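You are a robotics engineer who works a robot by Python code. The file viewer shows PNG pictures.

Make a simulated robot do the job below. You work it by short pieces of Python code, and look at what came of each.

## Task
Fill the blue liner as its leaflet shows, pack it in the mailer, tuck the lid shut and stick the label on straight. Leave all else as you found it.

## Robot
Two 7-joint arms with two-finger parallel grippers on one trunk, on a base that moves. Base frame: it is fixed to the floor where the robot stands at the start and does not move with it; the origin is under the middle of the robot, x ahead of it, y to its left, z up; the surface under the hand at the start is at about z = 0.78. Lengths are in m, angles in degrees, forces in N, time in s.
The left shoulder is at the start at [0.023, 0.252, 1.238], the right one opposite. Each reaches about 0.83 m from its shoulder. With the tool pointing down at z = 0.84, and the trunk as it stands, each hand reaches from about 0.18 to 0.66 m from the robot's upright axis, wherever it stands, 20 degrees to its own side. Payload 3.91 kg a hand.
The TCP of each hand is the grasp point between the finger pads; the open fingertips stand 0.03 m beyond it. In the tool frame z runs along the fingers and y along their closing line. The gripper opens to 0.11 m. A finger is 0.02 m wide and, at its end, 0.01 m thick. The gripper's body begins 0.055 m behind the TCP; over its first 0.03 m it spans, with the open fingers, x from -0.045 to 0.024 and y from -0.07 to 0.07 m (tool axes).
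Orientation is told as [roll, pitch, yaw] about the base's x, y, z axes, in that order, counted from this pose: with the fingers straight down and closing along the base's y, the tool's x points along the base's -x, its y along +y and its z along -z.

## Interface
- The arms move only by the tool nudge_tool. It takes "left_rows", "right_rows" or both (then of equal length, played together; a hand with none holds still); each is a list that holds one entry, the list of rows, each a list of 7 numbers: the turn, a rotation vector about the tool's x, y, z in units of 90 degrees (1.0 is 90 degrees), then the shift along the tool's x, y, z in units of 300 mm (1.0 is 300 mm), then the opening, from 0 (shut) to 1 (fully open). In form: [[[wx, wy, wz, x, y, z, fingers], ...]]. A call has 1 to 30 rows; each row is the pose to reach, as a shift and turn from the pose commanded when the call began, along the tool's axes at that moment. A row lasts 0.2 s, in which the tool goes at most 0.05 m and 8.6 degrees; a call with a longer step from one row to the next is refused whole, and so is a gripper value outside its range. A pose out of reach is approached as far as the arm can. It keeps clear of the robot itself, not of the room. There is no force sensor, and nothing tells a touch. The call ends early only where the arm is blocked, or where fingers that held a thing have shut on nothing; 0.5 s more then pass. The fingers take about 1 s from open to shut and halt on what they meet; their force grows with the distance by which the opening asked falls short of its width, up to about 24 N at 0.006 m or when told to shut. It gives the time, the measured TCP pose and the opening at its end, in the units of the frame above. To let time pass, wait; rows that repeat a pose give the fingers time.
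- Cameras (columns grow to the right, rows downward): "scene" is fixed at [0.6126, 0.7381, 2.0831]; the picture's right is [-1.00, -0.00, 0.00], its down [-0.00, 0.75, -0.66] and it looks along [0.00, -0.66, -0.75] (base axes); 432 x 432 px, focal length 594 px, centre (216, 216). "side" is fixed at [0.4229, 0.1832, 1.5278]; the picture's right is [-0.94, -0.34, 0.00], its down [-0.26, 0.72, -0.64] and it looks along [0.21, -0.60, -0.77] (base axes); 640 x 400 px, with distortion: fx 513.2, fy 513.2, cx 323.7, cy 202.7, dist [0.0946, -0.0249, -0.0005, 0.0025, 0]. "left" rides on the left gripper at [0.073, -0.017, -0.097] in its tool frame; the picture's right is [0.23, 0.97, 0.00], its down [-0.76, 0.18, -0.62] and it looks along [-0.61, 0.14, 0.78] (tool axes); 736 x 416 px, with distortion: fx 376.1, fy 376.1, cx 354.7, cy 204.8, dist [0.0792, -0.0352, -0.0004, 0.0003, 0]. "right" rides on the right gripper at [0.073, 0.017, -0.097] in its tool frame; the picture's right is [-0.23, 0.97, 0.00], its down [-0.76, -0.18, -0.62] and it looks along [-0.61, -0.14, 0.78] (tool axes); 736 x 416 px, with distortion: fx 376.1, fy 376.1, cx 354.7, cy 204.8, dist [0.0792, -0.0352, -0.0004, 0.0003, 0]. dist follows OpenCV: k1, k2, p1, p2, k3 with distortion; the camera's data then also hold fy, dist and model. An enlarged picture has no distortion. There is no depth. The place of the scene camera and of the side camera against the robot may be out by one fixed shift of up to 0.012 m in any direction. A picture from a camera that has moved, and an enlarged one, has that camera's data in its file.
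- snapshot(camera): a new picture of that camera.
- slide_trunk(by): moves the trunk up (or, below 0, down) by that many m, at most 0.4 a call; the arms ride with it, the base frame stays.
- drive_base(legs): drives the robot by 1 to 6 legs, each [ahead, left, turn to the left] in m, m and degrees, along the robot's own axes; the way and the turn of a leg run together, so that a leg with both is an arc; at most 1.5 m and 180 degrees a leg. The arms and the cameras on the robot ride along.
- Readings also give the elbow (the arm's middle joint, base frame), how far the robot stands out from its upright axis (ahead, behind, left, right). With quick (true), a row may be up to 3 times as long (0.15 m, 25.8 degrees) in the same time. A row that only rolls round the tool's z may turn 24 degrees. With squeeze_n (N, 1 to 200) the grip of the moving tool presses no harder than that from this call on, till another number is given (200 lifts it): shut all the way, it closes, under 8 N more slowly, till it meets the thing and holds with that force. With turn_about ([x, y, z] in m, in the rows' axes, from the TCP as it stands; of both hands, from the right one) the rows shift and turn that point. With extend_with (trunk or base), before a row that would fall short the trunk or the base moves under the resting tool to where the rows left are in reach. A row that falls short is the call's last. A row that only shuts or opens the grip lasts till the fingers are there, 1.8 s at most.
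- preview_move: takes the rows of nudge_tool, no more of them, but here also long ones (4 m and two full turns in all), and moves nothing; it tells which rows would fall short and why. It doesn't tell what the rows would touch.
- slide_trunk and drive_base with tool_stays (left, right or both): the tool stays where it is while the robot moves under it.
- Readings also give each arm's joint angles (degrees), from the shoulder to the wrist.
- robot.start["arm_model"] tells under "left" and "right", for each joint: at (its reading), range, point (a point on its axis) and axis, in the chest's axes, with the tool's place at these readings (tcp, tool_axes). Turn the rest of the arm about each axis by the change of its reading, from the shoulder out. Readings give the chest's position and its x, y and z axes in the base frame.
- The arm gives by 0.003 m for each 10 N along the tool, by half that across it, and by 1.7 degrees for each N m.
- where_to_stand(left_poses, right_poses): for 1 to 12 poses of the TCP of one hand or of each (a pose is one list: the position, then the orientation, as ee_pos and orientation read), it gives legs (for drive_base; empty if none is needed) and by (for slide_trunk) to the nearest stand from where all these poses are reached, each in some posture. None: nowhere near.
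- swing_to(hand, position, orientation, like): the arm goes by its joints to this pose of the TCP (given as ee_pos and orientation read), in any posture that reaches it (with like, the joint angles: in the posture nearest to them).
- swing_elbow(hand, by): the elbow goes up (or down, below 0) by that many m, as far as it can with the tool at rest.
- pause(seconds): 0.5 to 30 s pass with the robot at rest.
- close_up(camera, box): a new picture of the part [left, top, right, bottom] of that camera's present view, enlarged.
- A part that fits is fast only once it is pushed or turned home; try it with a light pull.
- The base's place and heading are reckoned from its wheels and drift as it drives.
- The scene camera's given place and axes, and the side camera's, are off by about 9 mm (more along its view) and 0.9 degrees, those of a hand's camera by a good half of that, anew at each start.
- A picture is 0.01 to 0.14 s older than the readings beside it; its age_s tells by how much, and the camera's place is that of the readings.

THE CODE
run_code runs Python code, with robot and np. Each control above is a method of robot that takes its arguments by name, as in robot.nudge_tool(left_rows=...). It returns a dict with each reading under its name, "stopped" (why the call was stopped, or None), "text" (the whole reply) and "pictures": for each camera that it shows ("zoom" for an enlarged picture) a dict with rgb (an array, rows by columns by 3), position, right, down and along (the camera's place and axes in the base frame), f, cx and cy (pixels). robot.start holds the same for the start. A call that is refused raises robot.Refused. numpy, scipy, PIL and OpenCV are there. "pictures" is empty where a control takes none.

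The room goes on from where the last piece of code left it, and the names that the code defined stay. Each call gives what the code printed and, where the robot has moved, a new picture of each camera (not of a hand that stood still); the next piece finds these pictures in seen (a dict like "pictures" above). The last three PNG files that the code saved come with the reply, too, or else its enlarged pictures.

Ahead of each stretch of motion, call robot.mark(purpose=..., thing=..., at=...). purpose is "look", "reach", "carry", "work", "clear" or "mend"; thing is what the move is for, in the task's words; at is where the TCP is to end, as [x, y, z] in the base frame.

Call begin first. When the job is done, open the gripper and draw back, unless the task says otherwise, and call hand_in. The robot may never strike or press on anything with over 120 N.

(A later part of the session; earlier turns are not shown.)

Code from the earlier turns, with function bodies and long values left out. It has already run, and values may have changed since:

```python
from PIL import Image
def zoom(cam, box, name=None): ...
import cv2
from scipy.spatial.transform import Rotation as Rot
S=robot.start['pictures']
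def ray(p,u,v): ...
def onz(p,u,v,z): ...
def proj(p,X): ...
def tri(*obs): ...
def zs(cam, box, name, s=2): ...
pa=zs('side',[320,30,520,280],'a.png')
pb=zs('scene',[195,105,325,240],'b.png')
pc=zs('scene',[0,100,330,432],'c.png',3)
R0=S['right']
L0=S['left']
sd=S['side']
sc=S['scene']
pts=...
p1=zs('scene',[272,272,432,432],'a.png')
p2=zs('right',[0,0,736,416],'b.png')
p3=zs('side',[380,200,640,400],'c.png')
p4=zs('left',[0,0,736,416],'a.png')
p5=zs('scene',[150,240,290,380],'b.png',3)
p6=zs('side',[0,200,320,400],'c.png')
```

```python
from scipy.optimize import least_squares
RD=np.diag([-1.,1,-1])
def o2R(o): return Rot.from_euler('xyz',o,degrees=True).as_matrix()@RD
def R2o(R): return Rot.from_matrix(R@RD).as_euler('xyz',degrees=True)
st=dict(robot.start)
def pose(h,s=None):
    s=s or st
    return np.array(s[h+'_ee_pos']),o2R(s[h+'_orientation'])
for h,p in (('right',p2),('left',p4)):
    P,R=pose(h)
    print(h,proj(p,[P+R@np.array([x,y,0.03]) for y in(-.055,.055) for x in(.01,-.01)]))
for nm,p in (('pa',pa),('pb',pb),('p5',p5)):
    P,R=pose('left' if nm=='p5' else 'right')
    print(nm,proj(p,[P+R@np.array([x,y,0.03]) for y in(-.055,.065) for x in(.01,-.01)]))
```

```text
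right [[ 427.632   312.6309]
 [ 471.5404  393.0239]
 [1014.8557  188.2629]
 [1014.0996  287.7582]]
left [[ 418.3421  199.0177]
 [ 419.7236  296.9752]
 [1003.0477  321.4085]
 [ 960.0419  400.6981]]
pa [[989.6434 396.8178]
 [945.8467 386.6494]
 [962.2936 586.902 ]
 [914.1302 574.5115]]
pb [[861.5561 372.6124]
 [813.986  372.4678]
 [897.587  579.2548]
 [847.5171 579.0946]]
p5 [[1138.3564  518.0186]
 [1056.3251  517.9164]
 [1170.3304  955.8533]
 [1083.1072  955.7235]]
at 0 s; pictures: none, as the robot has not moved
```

```python
CAMS=['scene','side','left','right']
COR={c:np.zeros(6) for c in CAMS}   # rotvec (cam axes), shift (cam axes)
ODO={0:np.zeros(3)}   # stand id -> x,y,heading error
STAND=0; STANDPOS={0:np.zeros(2)}
def tag(p,c,stand=None):
    p['cam']=c; p['stand']=STAND if stand is None else stand; return p
for p in (pa,p3,p6,sd): tag(p,'side')
for p in (pb,pc,p1,p5,sc): tag(p,'scene')
for p in (p2,R0): tag(p,'right')
for p in (p4,L0): tag(p,'left')
def odoT(X,s,odo=None):
    o=(odo or ODO)[s]; c=np.r_[STANDPOS[s],0]
    Rz=Rot.from_euler('z',o[2]).as_matrix()
    return Rz@(np.asarray(X)-c)+c+np.r_[o[:2],0],Rz
def cor(p,C=None,odo=None):
    c=(C or COR)[p['cam']]
    M=np.stack([p['right'],p['down'],p['along']],1)
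    U_,_,Vt=np.linalg.svd(M);M=U_@Vt
    q={k:v for k,v in p.items() if k!='rgb'}
    pos=np.array(p['position'])+M@c[3:]
    M=M@Rot.from_rotvec(c[:3]).as_matrix()
    if p['cam'] in('left','right') and p['stand']!=0:
        pos,Rz=odoT(pos,p['stand'],odo);M=Rz@M
    q['position']=pos;q['right'],q['down'],q['along']=M.T
    return q
PTS={'FLtop':[(pa,684,678),(pb,571,758),(p2,918,291),(p3,416,176)],
'FRtop':[(pa,880,386),(pb,661,364),(p2,264,277)],
'FLbot':[(pa,666,756),(p2,888,217),(p3,390,275)],
'BLbot':[(pa,436,634),(pb,247,801),(p3,100,123)],
'BLtop':[(pa,441,560),(pb,250,706),(p2,872,536)],
'notch':[(pa,784,536),(p2,597,271)],
'leafTR':[(pa,183,96),(pc,661,170)],'leafBR':[(pa,415,581),(pc,872,474),(pb,198,745)],'leafTL':[(p6,99,153),(pc,400,658)],
'leafBLin':[(p4,587,451),(p5,228,939),(p6,686,771)],
'leafmid':[(p4,164,276),(p5,462,342)],
'leafblue':[(p4,124,292),(p5,448,287)],
'leafblue2':[(p6,618,655),(p5,133,797)],
'leafblue3':[(p6,964,163),(p5,298,95)],
'foot':[(p6,336,498),(pc,400,884)],
'cellA':[(p4,559,120),(p5,850,834)],
'cellB-':[(p2,1193,299),(p3,124,490)],
'button':[(p4,258,153),(p5,727,468)],'tail':[(p4,548,251),(p5,648,825)],
'tableFR':[(p2,107,75),(pb,778,380)],
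'tableFL':[(p4,907,-4),(p5,1141,1252)],
'trayFR':[(p2,1166,197),(p3,270,502)],
'trayBL':[(p4,623,339),(p5,495,966)],
'trayBR':[(p4,20,128),(p5,648,230),(p2,1080,452)],
}
ZT={'FLbot':0,'BLbot':0,'foot':0.002,'tableFR':0,'tableFL':0}
KNOWN=[]
for h,p,uv in (('right',p2,[(416,325),(457,398),(993,199),(994,290)]),('left',p4,[(419,182),(420,278),(1030,310),(985,386)])):
    P,R=pose(h)
    for (u,v),t in zip(uv,[[x,y,0.03] for y in(-.055,.055) for x in(.0095,-.0095)]): KNOWN.append((p,u,v,P+R@np.array(t),0.0007,0))
P,R=pose('right')
KNOWN+= [(pa,943,561,P+R@np.array([0,.064,.03]),.002,0),(pb,819,547,P+R@np.array([0,.064,.03]),.002,0)]
P,R=pose('left')
KNOWN+= [(p5,1062,908,P+R@np.array([0,.064,.03]),.002,0)]
XYZ={}; TZ=0.78
def bundle(verbose=True):
    global COR,XYZ,TZ,ODO
    names=list(PTS); stands=[s for s in ODO if s!=0]
    X0=[XYZ[n] if n in XYZ else tri(*[(cor(p),u,v) for p,u,v in PTS[n]])[0] for n in names]
    ns=3*len(stands)
    def unpack(x):
        C={c:x[6*i:6*i+6] for i,c in enumerate(CAMS)}
        od={0:np.zeros(3)}; od.update({s:x[25+3*i:28+3*i] for i,s in enumerate(stands)})
        return C,x[24],od,x[25+ns:].reshape(-1,3)
    def f(x,rep=False):
        C,tz,od,X=unpack(x); r=[]; cache={}
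        def cc(p):
            if id(p) not in cache: cache[id(p)]=cor(p,C,od)
            return cache[id(p)]
        for c in CAMS:
            k=1 if c in('scene','side') else .55
            r+=list(C[c][:3]/(np.radians(.6)*k))+list(C[c][3:]/((.009 if k==1 else .0035)))
        r.append((tz-.78)/.005)
        for s in stands: r+=list((od[s]-od[s-1])/np.array([.01,.01,.015]))
        for n,Xi in zip(names,X):
            es=[]
            for p,u,v in PTS[n]:
                q=cc(p); dep=(Xi-q['position'])@q['along']
                e=(proj(q,Xi)[0]-[u,v])/q['f']
                r+=list(e/(0.001 if p['cam'] in('scene','side') else 0.003)); es.append(np.linalg.norm(e)*dep*1000)
            if n in ZT: r.append((Xi[2]-tz-ZT[n])/.001)
            if rep: print(n,Xi,np.round(es,1))
        for p,u,v,Xk,sg,s in KNOWN:
            if s: Xk=odoT(Xk,s,od)[0]
            q=cc(p); dep=(Xk-q['position'])@q['along']
            e=(proj(q,Xk)[0]-[u,v])/q['f']*dep; r+=list(e/sg)
            if rep: print('known',p['cam'],np.round(e*1000,1))
        return np.array(r)
    x0=np.concatenate([COR[c] for c in CAMS]+[[TZ]]+[ODO[s] for s in stands]+X0)
    s=least_squares(f,x0,loss='soft_l1',x_scale=0.01)
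    COR,TZ,ODO,X=unpack(s.x); XYZ=dict(zip(names,X))
    if verbose: f(s.x,True)
    for c in CAMS: print(c,np.degrees(COR[c][:3]),COR[c][3:])
    print('TZ',TZ,ODO,s.cost)
bundle()
```

```text
FLtop [ 0.4172 -0.3148  0.8514] [0.4 1.1 0.1 0.5]
FRtop [ 0.3553 -0.5594  0.8471] [0.3 1.2 0.1]
FLbot [ 0.4158 -0.3144  0.7819] [0.5 2.5 0.3]
BLbot [ 0.5532 -0.3485  0.7815] [0.7 0.1 0.7]
BLtop [ 0.5534 -0.3469  0.8494] [0.3 1.2 0.8]
notch [ 0.387  -0.4362  0.8375] [0.2 0.2]
leafTR [ 0.7188 -0.4241  1.0439] [0.  0.1]
leafBR [ 0.5749 -0.3776  0.786 ] [0.  0.1 0.1]
leafTL [ 0.8455 -0.0223  1.0435] [0.1 0.4]
leafBLin [0.701  0.0123 0.789 ] [0.6 0.5 0.3]
leafmid [ 0.6407 -0.1796  0.7895] [0.1 0.4]
leafblue [ 0.6446 -0.1903  0.8008] [0.2 0.8]
leafblue2 [ 0.7236 -0.0022  0.8383] [0.1 0.3]
leafblue3 [ 0.6854 -0.2022  0.8784] [0.3 1.2]
foot [ 0.8831 -0.0343  0.7835] [0. 0.]
cellA [ 0.5351 -0.0188  0.7893] [0.  0.1]
cellB- [ 0.4897 -0.1778  0.7913] [0.1 0.1]
button [ 0.5659 -0.1234  0.8067] [0.3 1. ]
tail [ 0.5887 -0.0177  0.7942] [0.5 1.1]
tableFR [ 0.2835 -0.6179  0.7815] [0.2 0.7]
tableFL [0.4666 0.0967 0.7812] [0.6 2.5]
trayFR [ 0.4359 -0.1944  0.7866] [0.7 0.4]
trayBL [0.6298 0.0194 0.7869] [0.2 0.4]
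trayBR [ 0.5865 -0.2227  0.7852] [0.3 0.2 1. ]
known right [-0.2 -0.4]
known right [0.1 0.1]
known right [ 0.1 -0. ]
known right [0.2 0.4]
known left [ 0.3 -0.2]
known left [0.4 0.2]
known left [-0.5 -0.3]
known left [-0.3  0.3]
known side [ 0.8 -0.1]
known scene [ 1.1 -0.5]
known scene [ 0.  -0.7]
scene [-0.4076  0.6909  0.3546] [ 0.0008  0.0002 -0.0008]
side [-0.0379 -0.0507 -0.4229] [0.0016 0.0093 0.0102]
left [-0.0324 -0.1849  0.0897] [-0.0022  0.002   0.0057]
right [ 0.0357 -0.1092  0.2298] [ 0.0034 -0.0011 -0.0011]
TZ 0.7814990430010131 {0: array([0., 0., 0.])} 13.445262563449964
at 0 s; pictures: none, as the robot has not moved
```

```python
e=XYZ['tableFL']-XYZ['tableFR']; TA=np.arctan2(e[1],e[0])-np.pi/2; print('table angle',np.degrees(TA))
RT=Rot.from_euler('z',TA).as_matrix()
def T(X): return np.asarray(X)@RT
def B(X): return np.asarray(X)@RT.T
def Z(p,u,v,z): return onz(cor(p),u,v,z)
def TR(*o): return tri(*[(cor(p),u,v) for p,u,v in o])
for n in XYZ: print(n,T(XYZ[n]))
for k in ('BRtop','tuckR','tuckL','crL','crR','sfL','sfR','labelFR'):
    X,e=TR(*pts[k]); print(k,T(X),np.round(e,4))
for k,(u,v) in {'tabBR':(418,115),'tabB':(85,715),'linerBL':(305,580),'linerBR':(425,395),'blockBL':(497,314)}.items(): print(k,T(Z(pc,u,v,TZ)))
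for k,(p,u,v,z) in {'wall1':(p3,455,519,0),'wall2':(p3,930,792,0),'wall3':(p1,360,195,0),'wall4':(p1,768,277,0),'leg':(p3,420,575,0),'base0':(p1,455,852,0.2),'base1':(p1,455,852,0.3),'base2':(p1,455,852,0.4),'legL':(p2,1085,5,0),'legL1':(p2,1105,10,0.15),'legL2':(p2,1088,80,0.15),'legR':(p2,533,10,0.15),'legR0':(p2,533,10,0.0)}.items(): print(k,T(Z(p,u,v,z)),Z(p,u,v,z))
p7=tag(zs('scene',[115,125,190,200],'a.png'),'scene')
p8=tag(zs('side',[265,60,345,125],'b.png'),'side')
p9=tag(zs('scene',[70,190,145,265],'c.png',3),'scene')
```

```text
table angle -14.368989457598254
FLtop [ 0.4822 -0.2014  0.8514]
FRtop [ 0.483  -0.4538  0.8471]
FLbot [ 0.4808 -0.2013  0.7819]
BLbot [ 0.6224 -0.2003  0.7815]
BLtop [ 0.6222 -0.1987  0.8494]
notch [ 0.4831 -0.3265  0.8375]
leafTR [ 0.8016 -0.2324  1.0439]
leafBR [ 0.6506 -0.2231  0.786 ]
leafTL [0.8246 0.1883 1.0435]
leafBLin [0.676  0.1858 0.789 ]
leafmid [ 0.6652 -0.015   0.7895]
leafblue [ 0.6717 -0.0244  0.8008]
leafblue2 [0.7015 0.1775 0.8383]
leafblue3 [ 0.7142 -0.0258  0.8784]
foot [0.864  0.186  0.7835]
cellA [0.5231 0.1146 0.7893]
cellB- [ 0.5185 -0.0508  0.7913]
button [0.5788 0.0209 0.8067]
tail [0.5747 0.1289 0.7942]
tableFR [ 0.428  -0.5282  0.7815]
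tableFL [0.428  0.2095 0.7812]
trayFR [ 0.4705 -0.0801  0.7866]
trayBL [0.6053 0.1751 0.7869]
trayBR [ 0.6234 -0.0702  0.7852]
BRtop [ 0.6206 -0.4529  0.8489] [0.0002 0.0002]
tuckR [ 0.6212 -0.4204  1.0461] [0.0001 0.0001]
tuckL [ 0.6218 -0.2237  1.0413] [0.0007 0.0007]
crL [ 0.6212 -0.2134  0.9841] [0.0009 0.0009]
crR [ 0.6202 -0.44    0.9819] [0.0003 0.0003]
sfL [ 0.6221 -0.1547  0.9571] [0.0002 0.0002]
sfR [ 0.6219 -0.4991  0.9567] [0. 0.]
labelFR [ 0.8364 -0.4162  0.8508] [0. 0.]
tabBR [ 1.1224 -0.526   0.7815]
tabB [1.1193 0.1136 0.7815]
linerBL [ 1.0199 -0.0313  0.7815]
linerBR [ 1.0008 -0.2208  0.7815]
blockBL [ 0.9767 -0.3163  0.7815]
wall1 [ 0.4599 -0.5422 -0.    ] [ 0.311  -0.6394 -0.    ]
wall2 [ 0.0805 -0.543   0.    ] [-0.0568 -0.546   0.    ]
wall3 [ 0.2275 -0.542   0.    ] [ 0.0859 -0.5815  0.    ]
wall4 [-0.0766 -0.5442  0.    ] [-0.2092 -0.5082  0.    ]
leg [ 0.4616 -0.4841  0.    ] [ 0.3271 -0.5835  0.    ]
base0 [0.1407 0.0387 0.2   ] [0.1459 0.0026 0.2   ]
base1 [0.155  0.0827 0.3   ] [0.1707 0.0417 0.3   ]
base2 [0.1692 0.1267 0.4   ] [0.1954 0.0808 0.4   ]
legL [0.5379 0.2004 0.    ] [0.5708 0.0607 0.    ]
legL1 [0.5151 0.1597 0.15  ] [0.5387 0.0269 0.15  ]
legL2 [0.5906 0.1644 0.15  ] [0.6129 0.0127 0.15  ]
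legR [ 0.5267 -0.4875  0.15  ] [ 0.3892 -0.603   0.15  ]
legR0 [ 0.5566 -0.5198  0.    ] [ 0.4102 -0.6417  0.    ]
at 0 s; pictures: a.png, b.png, c.png
```

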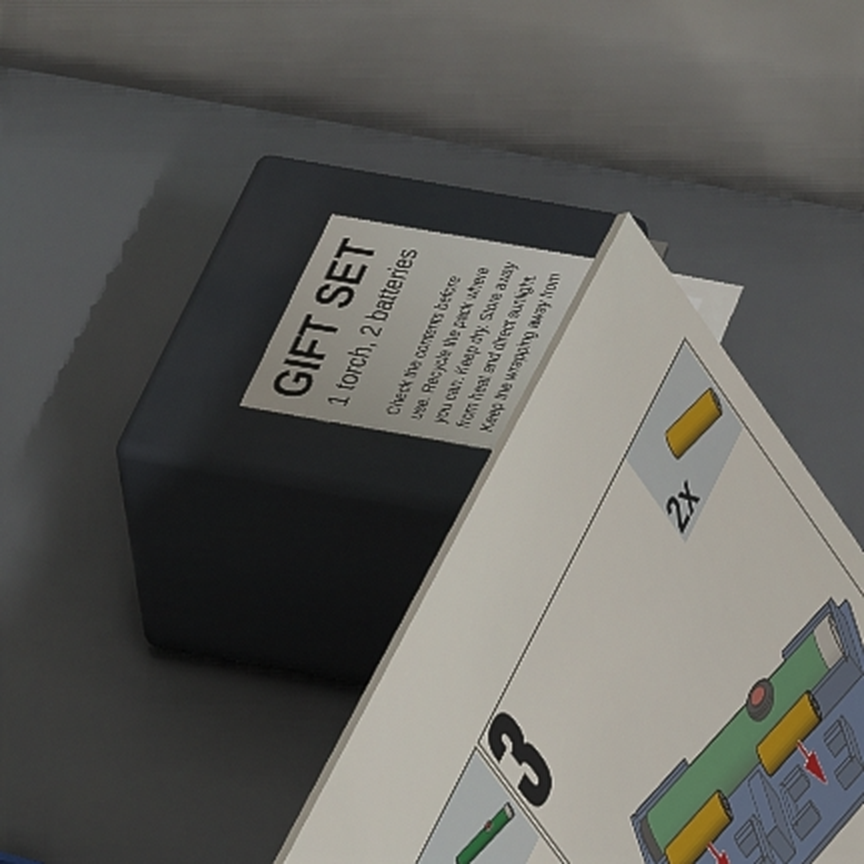

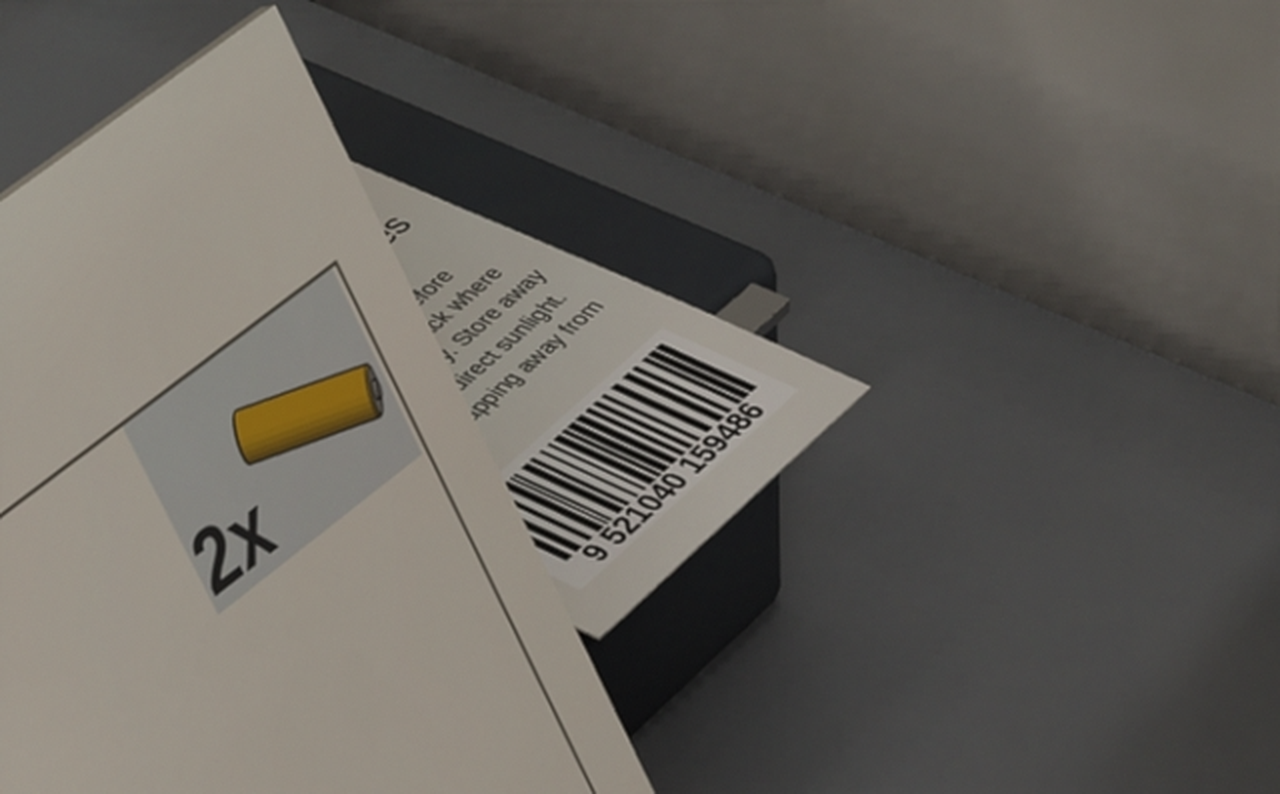

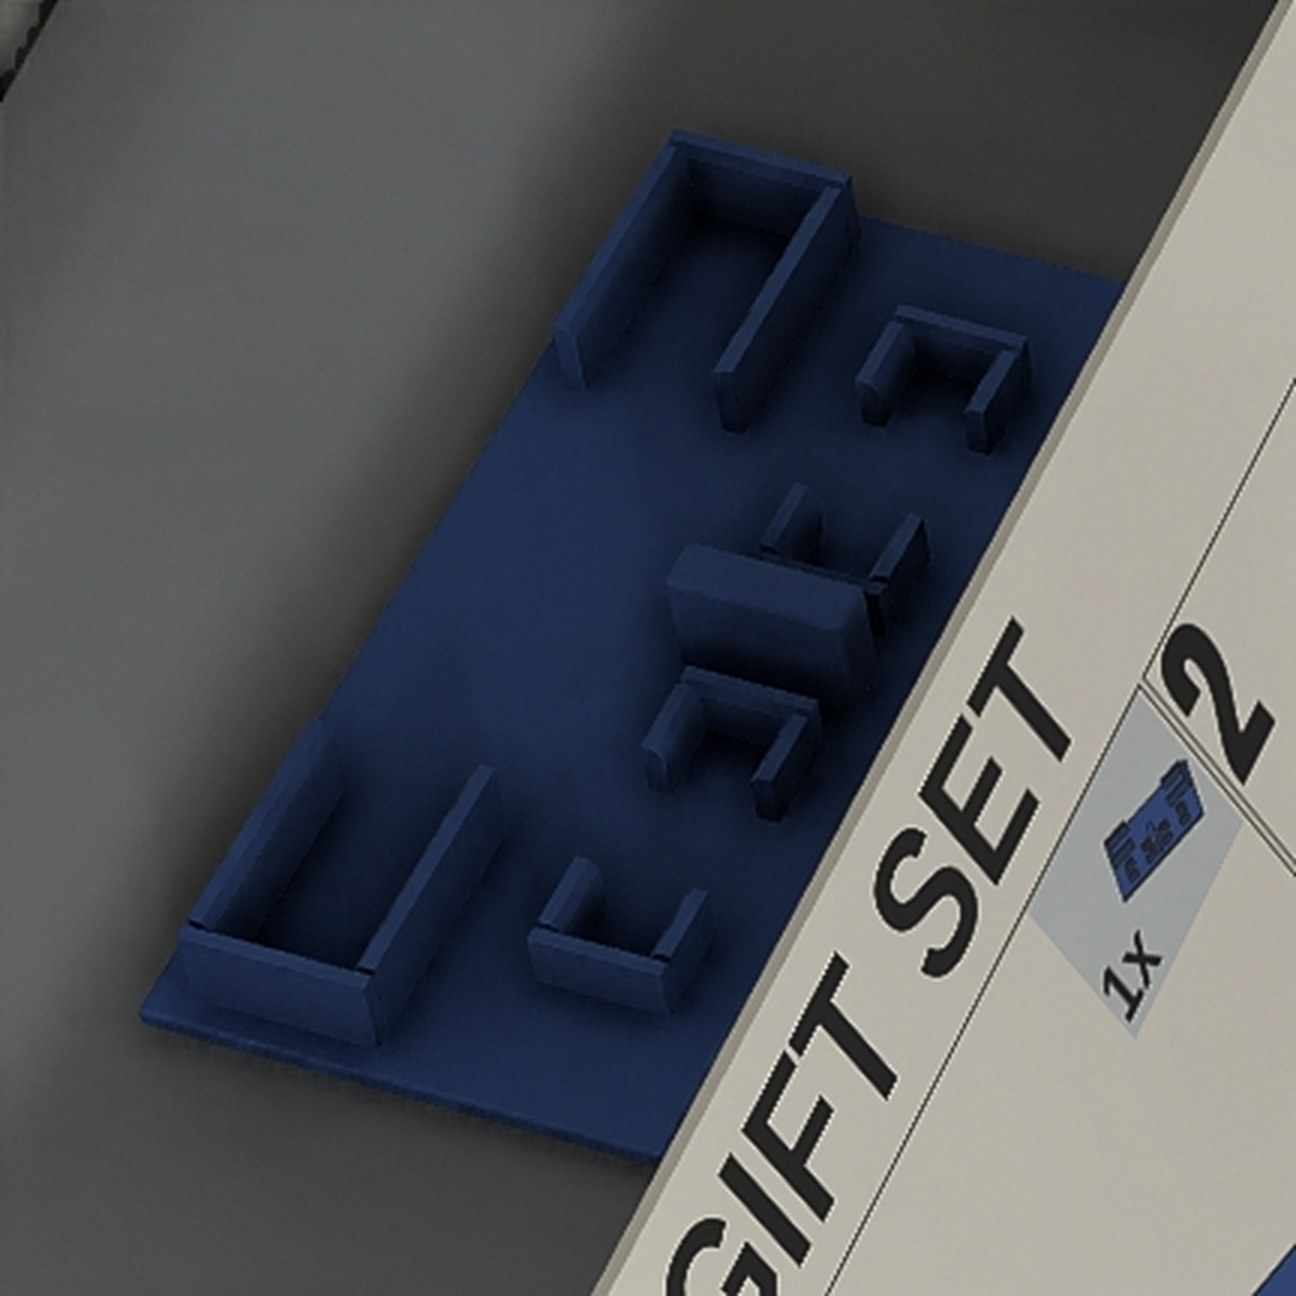

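```python
def height(p,top,bot,zb):
    Xb=Z(p,*bot,zb); o,d=ray(cor(p),*top)
    t=((Xb-o)[:2]@d[:2])/(d[:2]@d[:2]); return T(Xb),T(o+t*d)
print(height(p9,(138,1012),(141,1022),TZ))
zl=TZ+.003
for k,(t,b) in {'endL':((367,983),(378,1045)),'endL2':((178,937),(188,998)),'sideR':((729,377),(740,434)),'sideRfar':((554,327),(565,385)),'cellL':((661,972),(668,1013)),'cellR':((982,415),(989,452)),'cellM':((768,783),(776,821)),'handle':((838,620),(850,700))}.items(): print(k,*height(p9,t,b,zl))
zt=zl+.018
for k,uv in {'LfarIn':(208,929),'LnearIn':(357,966),'RfarIn':(686,148),'RnearIn':(826,184),'LfarEnd':(331,723),'LnearEnd':(478,766),'RfarEnd':(570,331),'RnearEnd':(713,373)}.items(): print(k,T(Z(p9,*uv,zt)))
zc=zl+.0115
for k,uv in {'1LfarIn':(556,927),'1LnearIn':(654,953),'1RfarIn':(697,686),'1RnearIn':(795,712),'1LfarEnd':(592,862),'1LnearEnd':(690,888),'1RfarEnd':(659,750),'1RnearEnd':(751,779),'2LfarIn':(777,551),'2LnearIn':(872,576),'2RfarIn':(910,323),'2RnearIn':(1003,347),'2LfarEnd':(812,488),'2LnearEnd':(908,513),'2RfarEnd':(872,388),'2RnearEnd':(965,411)}.items(): print(k,T(Z(p9,*uv,zc)))
for zh in (.022,.025,.028,.03): print('handle',zh,[T(Z(p9,*uv,zl+zh))[:2] for uv in((665,578),(686,543),(862,586),(842,622))])
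print('label',T(TR((p7,745,286),(p8,871,387))[0]))
for p,uv in((p7,(745,286)),(p7,(332,213)),(p7,(240,405)),(p8,(871,387)),(p8,(599,638)),(p8,(790,298)),(p8,(753,283))): print(T(Z(p,*uv,0.851)))
print('block',height(p7,(118,448),(147,645),TZ))
print('torch',[T(Z(p5,*uv,.795)) for uv in((648,825),(610,818),(690,835),(786,305))],[T(Z(p4,*uv,.795)) for uv in((548,251),(558,232),(539,276),(70,50),(124,39),(108,95))])
print('cellA',[T(Z(p4,*uv,.7905)) for uv in((505,77),(537,55),(614,169),(585,187))],[T(Z(p5,*uv,.7905)) for uv in((772,870),(805,909),(929,799),(897,760))])
print('cellB',[T(Z(p2,*uv,.7905)) for uv in((1200,287),(1192,314),(1287,306),(1278,333))],[T(Z(p3,*uv,.7905)) for uv in((111,478),(137,502),(58,528),(60,575))])
```

```text
(array([ 1.0191, -0.0296,  0.7815]), array([ 1.0191, -0.0295,  0.7841]))
endL [ 0.9791 -0.0324  0.7845] [ 0.9785 -0.0327  0.8002]
endL2 [ 1.0122 -0.0339  0.7845] [ 1.0114 -0.0344  0.7998]
sideR [ 0.9687 -0.1693  0.7845] [ 0.9687 -0.1693  0.799 ]
sideRfar [ 1.0013 -0.1725  0.7845] [ 1.0011 -0.1726  0.7991]
cellL [ 0.9364 -0.0498  0.7845] [ 0.9362 -0.05    0.795 ]
cellR [ 0.9267 -0.1757  0.7845] [ 0.9269 -0.1757  0.7939]
cellM [ 0.9335 -0.0915  0.7845] [ 0.9336 -0.0915  0.7943]
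handle [ 0.9307 -0.1187  0.7845] [ 0.9303 -0.1189  0.8048]
LfarIn [ 1.0062 -0.0352  0.8025]
LnearIn [ 0.9804 -0.034   0.8025]
RfarIn [ 0.9926 -0.2139  0.8025]
RnearIn [ 0.9667 -0.2118  0.8025]
LfarEnd [ 1.0033 -0.08    0.8025]
LnearEnd [ 0.9769 -0.0773  0.8025]
RfarEnd [ 0.9966 -0.1697  0.8025]
RnearEnd [ 0.9701 -0.1666  0.8025]
1LfarIn [ 0.9554 -0.0538  0.796 ]
1LnearIn [ 0.9383 -0.0526  0.796 ]
1RfarIn [ 0.9513 -0.1067  0.796 ]
1RnearIn [ 0.9339 -0.1054  0.796 ]
1LfarEnd [ 0.9546 -0.0678  0.796 ]
1LnearEnd [ 0.9374 -0.0666  0.796 ]
1RfarEnd [ 0.9525 -0.0924  0.796 ]
1RnearEnd [ 0.9359 -0.0903  0.796 ]
2LfarIn [ 0.9488 -0.1374  0.796 ]
2LnearIn [ 0.9317 -0.136   0.796 ]
2RfarIn [ 0.9447 -0.1906  0.796 ]
2RnearIn [ 0.9277 -0.1893  0.796 ]
2LfarEnd [ 0.948  -0.1518  0.796 ]
2LnearEnd [ 0.9306 -0.1505  0.796 ]
2RfarEnd [ 0.9459 -0.1752  0.796 ]
2RnearEnd [ 0.9291 -0.1742  0.796 ]
handle 0.022 [array([ 0.9601, -0.1192]), array([ 0.9595, -0.1271]), array([ 0.9283, -0.1254]), array([ 0.9288, -0.1173])]
handle 0.025 [array([ 0.9588, -0.1169]), array([ 0.9582, -0.1248]), array([ 0.9271, -0.1231]), array([ 0.9276, -0.115 ])]
handle 0.028 [array([ 0.9575, -0.1146]), array([ 0.9569, -0.1225]), array([ 0.9258, -0.1208]), array([ 0.9264, -0.1127])]
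handle 0.03 [array([ 0.9567, -0.113 ]), array([ 0.956 , -0.1209]), array([ 0.925 , -0.1192]), array([ 0.9255, -0.1112])]
label [ 0.8342 -0.4132  0.8543]
[ 0.8354 -0.417   0.851 ]
[ 0.9508 -0.4175  0.851 ]
[ 0.9503 -0.3406  0.851 ]
[ 0.8364 -0.4164  0.851 ]
[ 0.8364 -0.3397  0.851 ]
[ 0.8609 -0.4281  0.851 ]
[ 0.8684 -0.4279  0.851 ]
block (array([ 0.9746, -0.3146,  0.7815]), array([ 0.9744, -0.3147,  0.8539]))
torch [array([0.5754, 0.1285, 0.795 ]), array([0.5858, 0.1289, 0.795 ]), array([0.5639, 0.1287, 0.795 ]), array([ 0.5771, -0.0469,  0.795 ])] [array([0.5738, 0.1292, 0.795 ]), array([0.5638, 0.1299, 0.795 ]), array([0.5867, 0.1297, 0.795 ]), array([ 0.5773, -0.047 ,  0.795 ]), array([ 0.5645, -0.0301,  0.795 ]), array([ 0.5882, -0.0348,  0.795 ])]
cellA [array([0.517 , 0.0918, 0.7905]), array([0.5044, 0.0997, 0.7905]), array([0.5306, 0.1404, 0.7905]), array([0.5428, 0.1329, 0.7905])] [array([0.5407, 0.1311, 0.7905]), array([0.5296, 0.1404, 0.7905]), array([0.5045, 0.0997, 0.7905]), array([0.5154, 0.09  , 0.7905])]
cellB [array([ 0.5123, -0.0495,  0.7905]), array([ 0.5271, -0.0473,  0.7905]), array([ 0.5219, -0.0033,  0.7905]), array([ 0.5372, -0.0004,  0.7905])] [array([ 0.5255, -0.0526,  0.7905]), array([ 0.512 , -0.0497,  0.7905]), array([ 0.531 , -0.0238,  0.7905]), array([ 0.5202, -0.0084,  0.7905])]
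at 0 s; pictures: none, as the robot has not moved
```

```python
AM=robot.start['arm_model']
def rodr(a,t):
    K=np.array([[0,-a[2],a[1]],[a[2],0,-a[0]],[-a[1],a[0],0]]);return np.eye(3)+np.sin(t)*K+(1-np.cos(t))*K@K
MOD={}
for h in AM:
    m=AM[h]; ax=np.array(m['axis']);ax/=np.linalg.norm(ax,axis=1)[:,None]
    Ta=np.array(m['tool_axes']).T; U_,_,Vt=np.linalg.svd(Ta)
    MOD[h]=dict(at=np.array(m['at']),pt=np.array(m['point']),ax=ax,tcp=np.array(m['tcp']),Rt=U_@Vt,lo=np.array(m['range'])[:,0],hi=np.array(m['range'])[:,1])
def fk(h,q,ch):
    m=MOD[h]; t,R=ch; t=np.array(t,float); P=[];A=[];Rs=[]
    for i in range(7):
        P.append(R@m['pt'][i]+t);A.append(R@m['ax'][i])
        Ri=rodr(m['ax'][i],np.radians(q[i]-m['at'][i]))
        t=t+R@(m['pt'][i]-Ri@m['pt'][i]);R=R@Ri;Rs.append((R,t))
    return R@m['tcp']+t,R@m['Rt'],np.array(P),np.array(A),Rs
def chest(s=None):
    s=s or st; M=np.array(s['chest axes']).T;U_,_,Vt=np.linalg.svd(M)
    return np.array(s['chest position']),U_@Vt
for h in AM:
    r=fk(h,st[h+'_joint angles'],chest());print(h,r[0],R2o(r[1]));print(T(r[2]))
    print('zero',fk(h,np.zeros(7),(np.zeros(3),np.eye(3)))[:4])
ta=np.degrees(TA)
for pos in ([.988,-.126,.82],[1.3,-.126,.82],[.988,-.126,.6],[.988,-.126,.4],[.988,-.126,.2]):
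    r=robot.where_to_stand(right_poses=[list(B(pos))+[0,0,ta+90]]);print(pos,r['text'])
r=robot.where_to_stand(left_poses=[list(B([.988,-.126,.82]))+[0,0,ta-90],list(B([.576,.04,.82]))+[0,0,ta-90]]);print(r)
for uv in((430,800),(430,860),(380,650),(600,340)): print([Z(p1,*uv,z) for z in(0,.2)])
```

```text
left [0.4974 0.0368 0.9916] [-0.0559  0.0428  0.1564]
[[-0.0231  0.182   1.2377]
 [-0.0404  0.2498  1.2377]
 [ 0.046   0.2981  1.2251]
 [ 0.2624  0.3846  1.1952]
 [ 0.3457  0.3249  1.1883]
 [ 0.473   0.1593  1.1816]
 [ 0.4728  0.1592  1.1265]]
zero (array([ 0.02  ,  0.252 , -0.8301]), array([[-1.    , -0.0001, -0.0001],
       [-0.0001,  1.    , -0.0001],
       [ 0.0001, -0.0001, -1.    ]]), array([[ 0.02  ,  0.182 ,  0.    ],
       [ 0.02  ,  0.252 ,  0.    ],
       [ 0.02  ,  0.252 , -0.0999],
       [ 0.0499,  0.2519, -0.3328],
       [ 0.02  ,  0.252 , -0.4311],
       [ 0.02  ,  0.252 , -0.6401],
       [ 0.02  ,  0.2519, -0.6952]]), array([[ 0.    , -1.    ,  0.    ],
       [ 1.    ,  0.    , -0.    ],
       [ 0.0001,  0.0001,  1.    ],
       [ 0.0001, -1.    ,  0.    ],
       [ 0.0002,  0.0001,  1.    ],
       [ 0.0001, -1.    ,  0.0001],
       [ 0.0001,  0.0001,  1.    ]]))
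right [ 0.3282 -0.3753  1.0122] [ 0.0133 -0.0984  0.0832]
[[ 0.0673 -0.1706  1.2377]
 [ 0.0846 -0.2385  1.2377]
 [ 0.1321 -0.3042  1.2959]
 [ 0.2687 -0.451   1.4182]
 [ 0.3328 -0.4046  1.3525]
 [ 0.4107 -0.2822  1.2022]
 [ 0.4109 -0.2822  1.1472]]
zero (array([ 0.02 , -0.252, -0.83 ]), array([[-1.    ,  0.0001,  0.0001],
       [ 0.0001,  1.    ,  0.0001],
       [-0.0001,  0.0001, -1.    ]]), array([[ 0.02  , -0.182 ,  0.    ],
       [ 0.02  , -0.252 ,  0.    ],
       [ 0.02  , -0.252 , -0.0998],
       [ 0.05  , -0.252 , -0.3328],
       [ 0.02  , -0.252 , -0.4312],
       [ 0.0201, -0.252 , -0.6401],
       [ 0.02  , -0.252 , -0.6951]]), array([[ 0.    , -1.    ,  0.    ],
       [-1.    ,  0.    , -0.0001],
       [ 0.0001, -0.    , -1.    ],
       [-0.0001, -1.    , -0.    ],
       [ 0.0001,  0.0001, -1.    ],
       [-0.0001, -1.    , -0.0002],
       [ 0.0001,  0.0001, -1.    ]]))
[0.988, -0.126, 0.82] legs: [[0.225, -0.15, 0.0], [0.0, 0.0, 30.0]]
by: -0.2
[1.3, -0.126, 0.82] legs: None
by: None
[0.988, -0.126, 0.6] legs: [[0.225, -0.15, 0.0], [0.0, 0.0, 30.0]]
by: -0.2
[0.988, -0.126, 0.4] legs: [[0.15, -0.15, 0.0], [0.0, 0.0, 60.0]]
by: -0.4
[0.988, -0.126, 0.2] legs: None
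by: None
{'stopped': None, 'text': 'legs: [[0.15, -0.225, 0.0], [0.0, 0.0, -90.0]]\nby: -0.2', 'legs': [[0.15, -0.225, 0.0], [0.0, 0.0, -90.0]], 'by': -0.2, 'pictures': {}}
[array([ 0.1074, -0.1106,  0.    ]), array([ 0.1558, -0.0291,  0.2   ])]
[array([ 0.1138, -0.0704,  0.    ]), array([0.1616, 0.0073, 0.2   ])]
[array([ 0.125 , -0.2159,  0.    ]), array([ 0.1717, -0.1243,  0.2   ])]
[array([-0.073 , -0.4556,  0.    ]), array([-0.0073, -0.341 ,  0.2   ])]
at 0 s; pictures: scene, side
```

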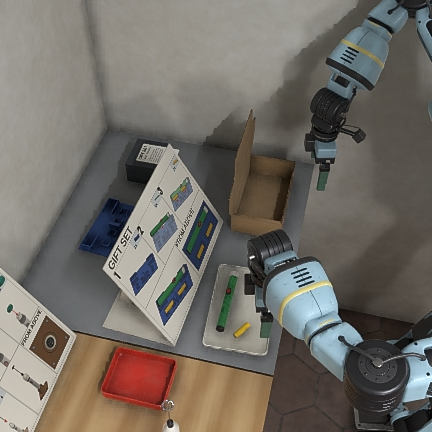

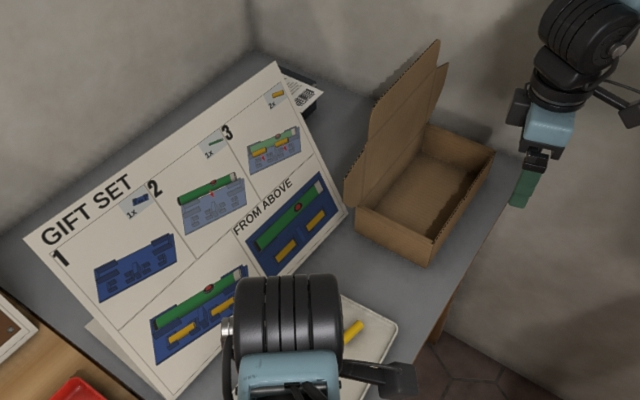

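```python
def wts(**k):
    r=robot.where_to_stand(**k)
    if r['legs'] is None: return None
    x=np.array([0.0035,0.0025,0]);hd=0
    for l in r['legs']:
        x=x+Rot.from_euler('z',hd,degrees=True).apply([l[0],l[1],0]);hd+=l[2]
    return T(x)[:2],round(hd-ta,1),r['by'],r['legs']
for vc in(-0.1,0.1,0.6):
  for u in (.85,.92,1.0,1.05,1.1):
    print(vc,u,wts(left_poses=[list(B([u,vc+.25,1.0]))+[0,0,ta]],right_poses=[list(B([u,vc-.25,1.0]))+[0,0,ta]]))
for u in(1.0,1.05,1.1,1.15,1.2): print(u,wts(left_poses=[list(B([u,-.126,.82]))+[0,0,ta-90]]),wts(right_poses=[list(B([u,-.126,.82]))+[0,0,ta+90]]))
for u in(-1.0,-1.3,-1.6,-2): print(u,wts(left_poses=[list(B([u,.5,.82]))+[0,0,ta-90]]))
```

```text
-0.1 0.85 (array([ 0.3492, -0.1402]), np.float64(14.4), -0.1, [[0.3, -0.225, 0.0]])
-0.1 0.92 (array([ 0.3492, -0.1402]), np.float64(-0.6), -0.1, [[0.3, -0.225, 0.0], [0.0, 0.0, -15.0]])
-0.1 1.0 (array([ 0.3492, -0.1402]), np.float64(-0.6), -0.1, [[0.3, -0.225, 0.0], [0.0, 0.0, -15.0]])
-0.1 1.05 None
-0.1 1.1 None
0.1 0.85 (array([ 0.3492, -0.1402]), np.float64(-0.6), -0.2, [[0.3, -0.225, 0.0], [0.0, 0.0, -15.0]])
0.1 0.92 (array([ 0.3492, -0.1402]), np.float64(-0.6), -0.1, [[0.3, -0.225, 0.0], [0.0, 0.0, -15.0]])
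0.1 1.0 None
0.1 1.05 None
0.1 1.1 None
0.6 0.85 (array([0.327 , 0.5509]), np.float64(-0.6), 0.0, [[0.45, 0.45, 0.0], [0.0, 0.0, -15.0]])
0.6 0.92 (array([0.3997, 0.5695]), np.float64(-0.6), 0.0, [[0.525, 0.45, 0.0], [0.0, 0.0, -15.0]])
0.6 1.0 (array([0.3997, 0.5695]), np.float64(-0.6), -0.1, [[0.525, 0.45, 0.0], [0.0, 0.0, -15.0]])
0.6 1.05 (array([0.3997, 0.5695]), np.float64(-0.6), -0.1, [[0.525, 0.45, 0.0], [0.0, 0.0, -15.0]])
0.6 1.1 None
1.0 (array([ 0.2766, -0.1588]), np.float64(-45.6), -0.1, [[0.225, -0.225, 0.0], [0.0, 0.0, -60.0]]) (array([ 0.258 , -0.0862]), np.float64(44.4), -0.2, [[0.225, -0.15, 0.0], [0.0, 0.0, 30.0]])
1.05 (array([ 0.2766, -0.1588]), np.float64(-45.6), -0.1, [[0.225, -0.225, 0.0], [0.0, 0.0, -60.0]]) (array([ 0.258 , -0.0862]), np.float64(44.4), -0.2, [[0.225, -0.15, 0.0], [0.0, 0.0, 30.0]])
1.1 (array([ 1.0998, -0.9544]), np.float64(14.4), -0.2, [[0.825, -1.2, 0.0]]) None
1.15 (array([ 1.0998, -0.9544]), np.float64(14.4), -0.2, [[0.825, -1.2, 0.0]]) None
1.2 (array([ 1.463 , -0.8614]), np.float64(29.4), -0.2, [[1.2, -1.2, 0.0], [0.0, 0.0, 15.0]]) None
-1.0 (array([-0.3809,  0.2921]), np.float64(44.4), 0.0, [[-0.3, 0.375, 0.0], [0.0, 0.0, 30.0]])
-1.3 (array([-0.9489,  0.9982]), np.float64(104.4), 0.0, [[-0.675, 1.2, 0.0], [0.0, 0.0, 90.0]])
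-1.6 (array([-1.0216,  0.9796]), np.float64(104.4), 0.0, [[-0.75, 1.2, 0.0], [0.0, 0.0, 90.0]])
-2 None
at 0 s; pictures: scene, side
```

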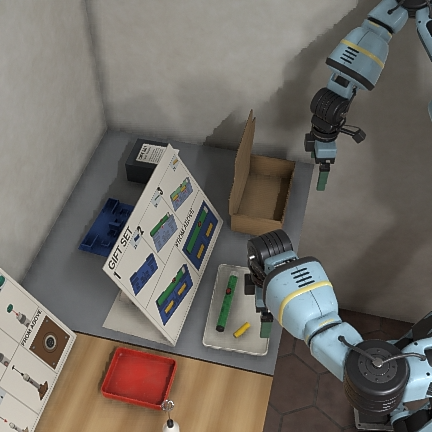

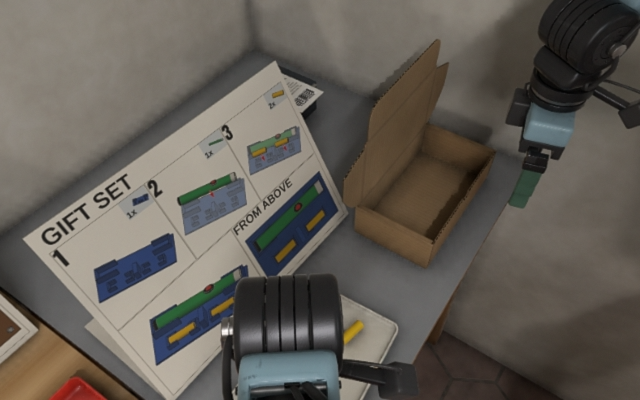

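```python
def overlay(p,segs,name,col=(255,0,0)):
    im=p['rgb'].copy();q=cor(p)
    for s in segs:
        uv=proj(q,np.array(s))
        for a,b in zip(uv[:-1],uv[1:]): cv2.line(im,tuple(np.round(a*8).astype(int)),tuple(np.round(b*8).astype(int)),col,1,cv2.LINE_AA,3)
        if len(uv)==1: cv2.circle(im,tuple(np.round(uv[0]).astype(int)),3,col,1)
    Image.fromarray(im).save(name)
def armsegs(h,p):
    X,R,P,A,_=fk(h,st[h+'_joint angles'],chest());segs=[[P[1],P[3],P[4],P[5],X]]
    o=cor(p)['position']
    for a,d,L in ((P[5],A[4],.31),(X,-R[:,2],.19),(P[1],-A[2],.33)):
        for s in np.arange(0,L+.001,.05):
            c=a+d*s; n=np.cross(d,c-o);n/=np.linalg.norm(n); segs.append([c-.05*n,c+.05*n])
    return segs
q1=tag(zs('scene',[240,0,432,200],'a.png',3),'scene');overlay(q1,armsegs('right',q1),'a.png')
q2=tag(zs('scene',[230,220,432,432],'b.png',3),'scene');overlay(q2,armsegs('left',q2),'b.png')
q3=tag(zs('side',[460,0,640,220],'c.png',2),'side');overlay(q3,armsegs('right',q3),'c.png')
```

```text
at 0 s; pictures: a.png, b.png, c.png
```

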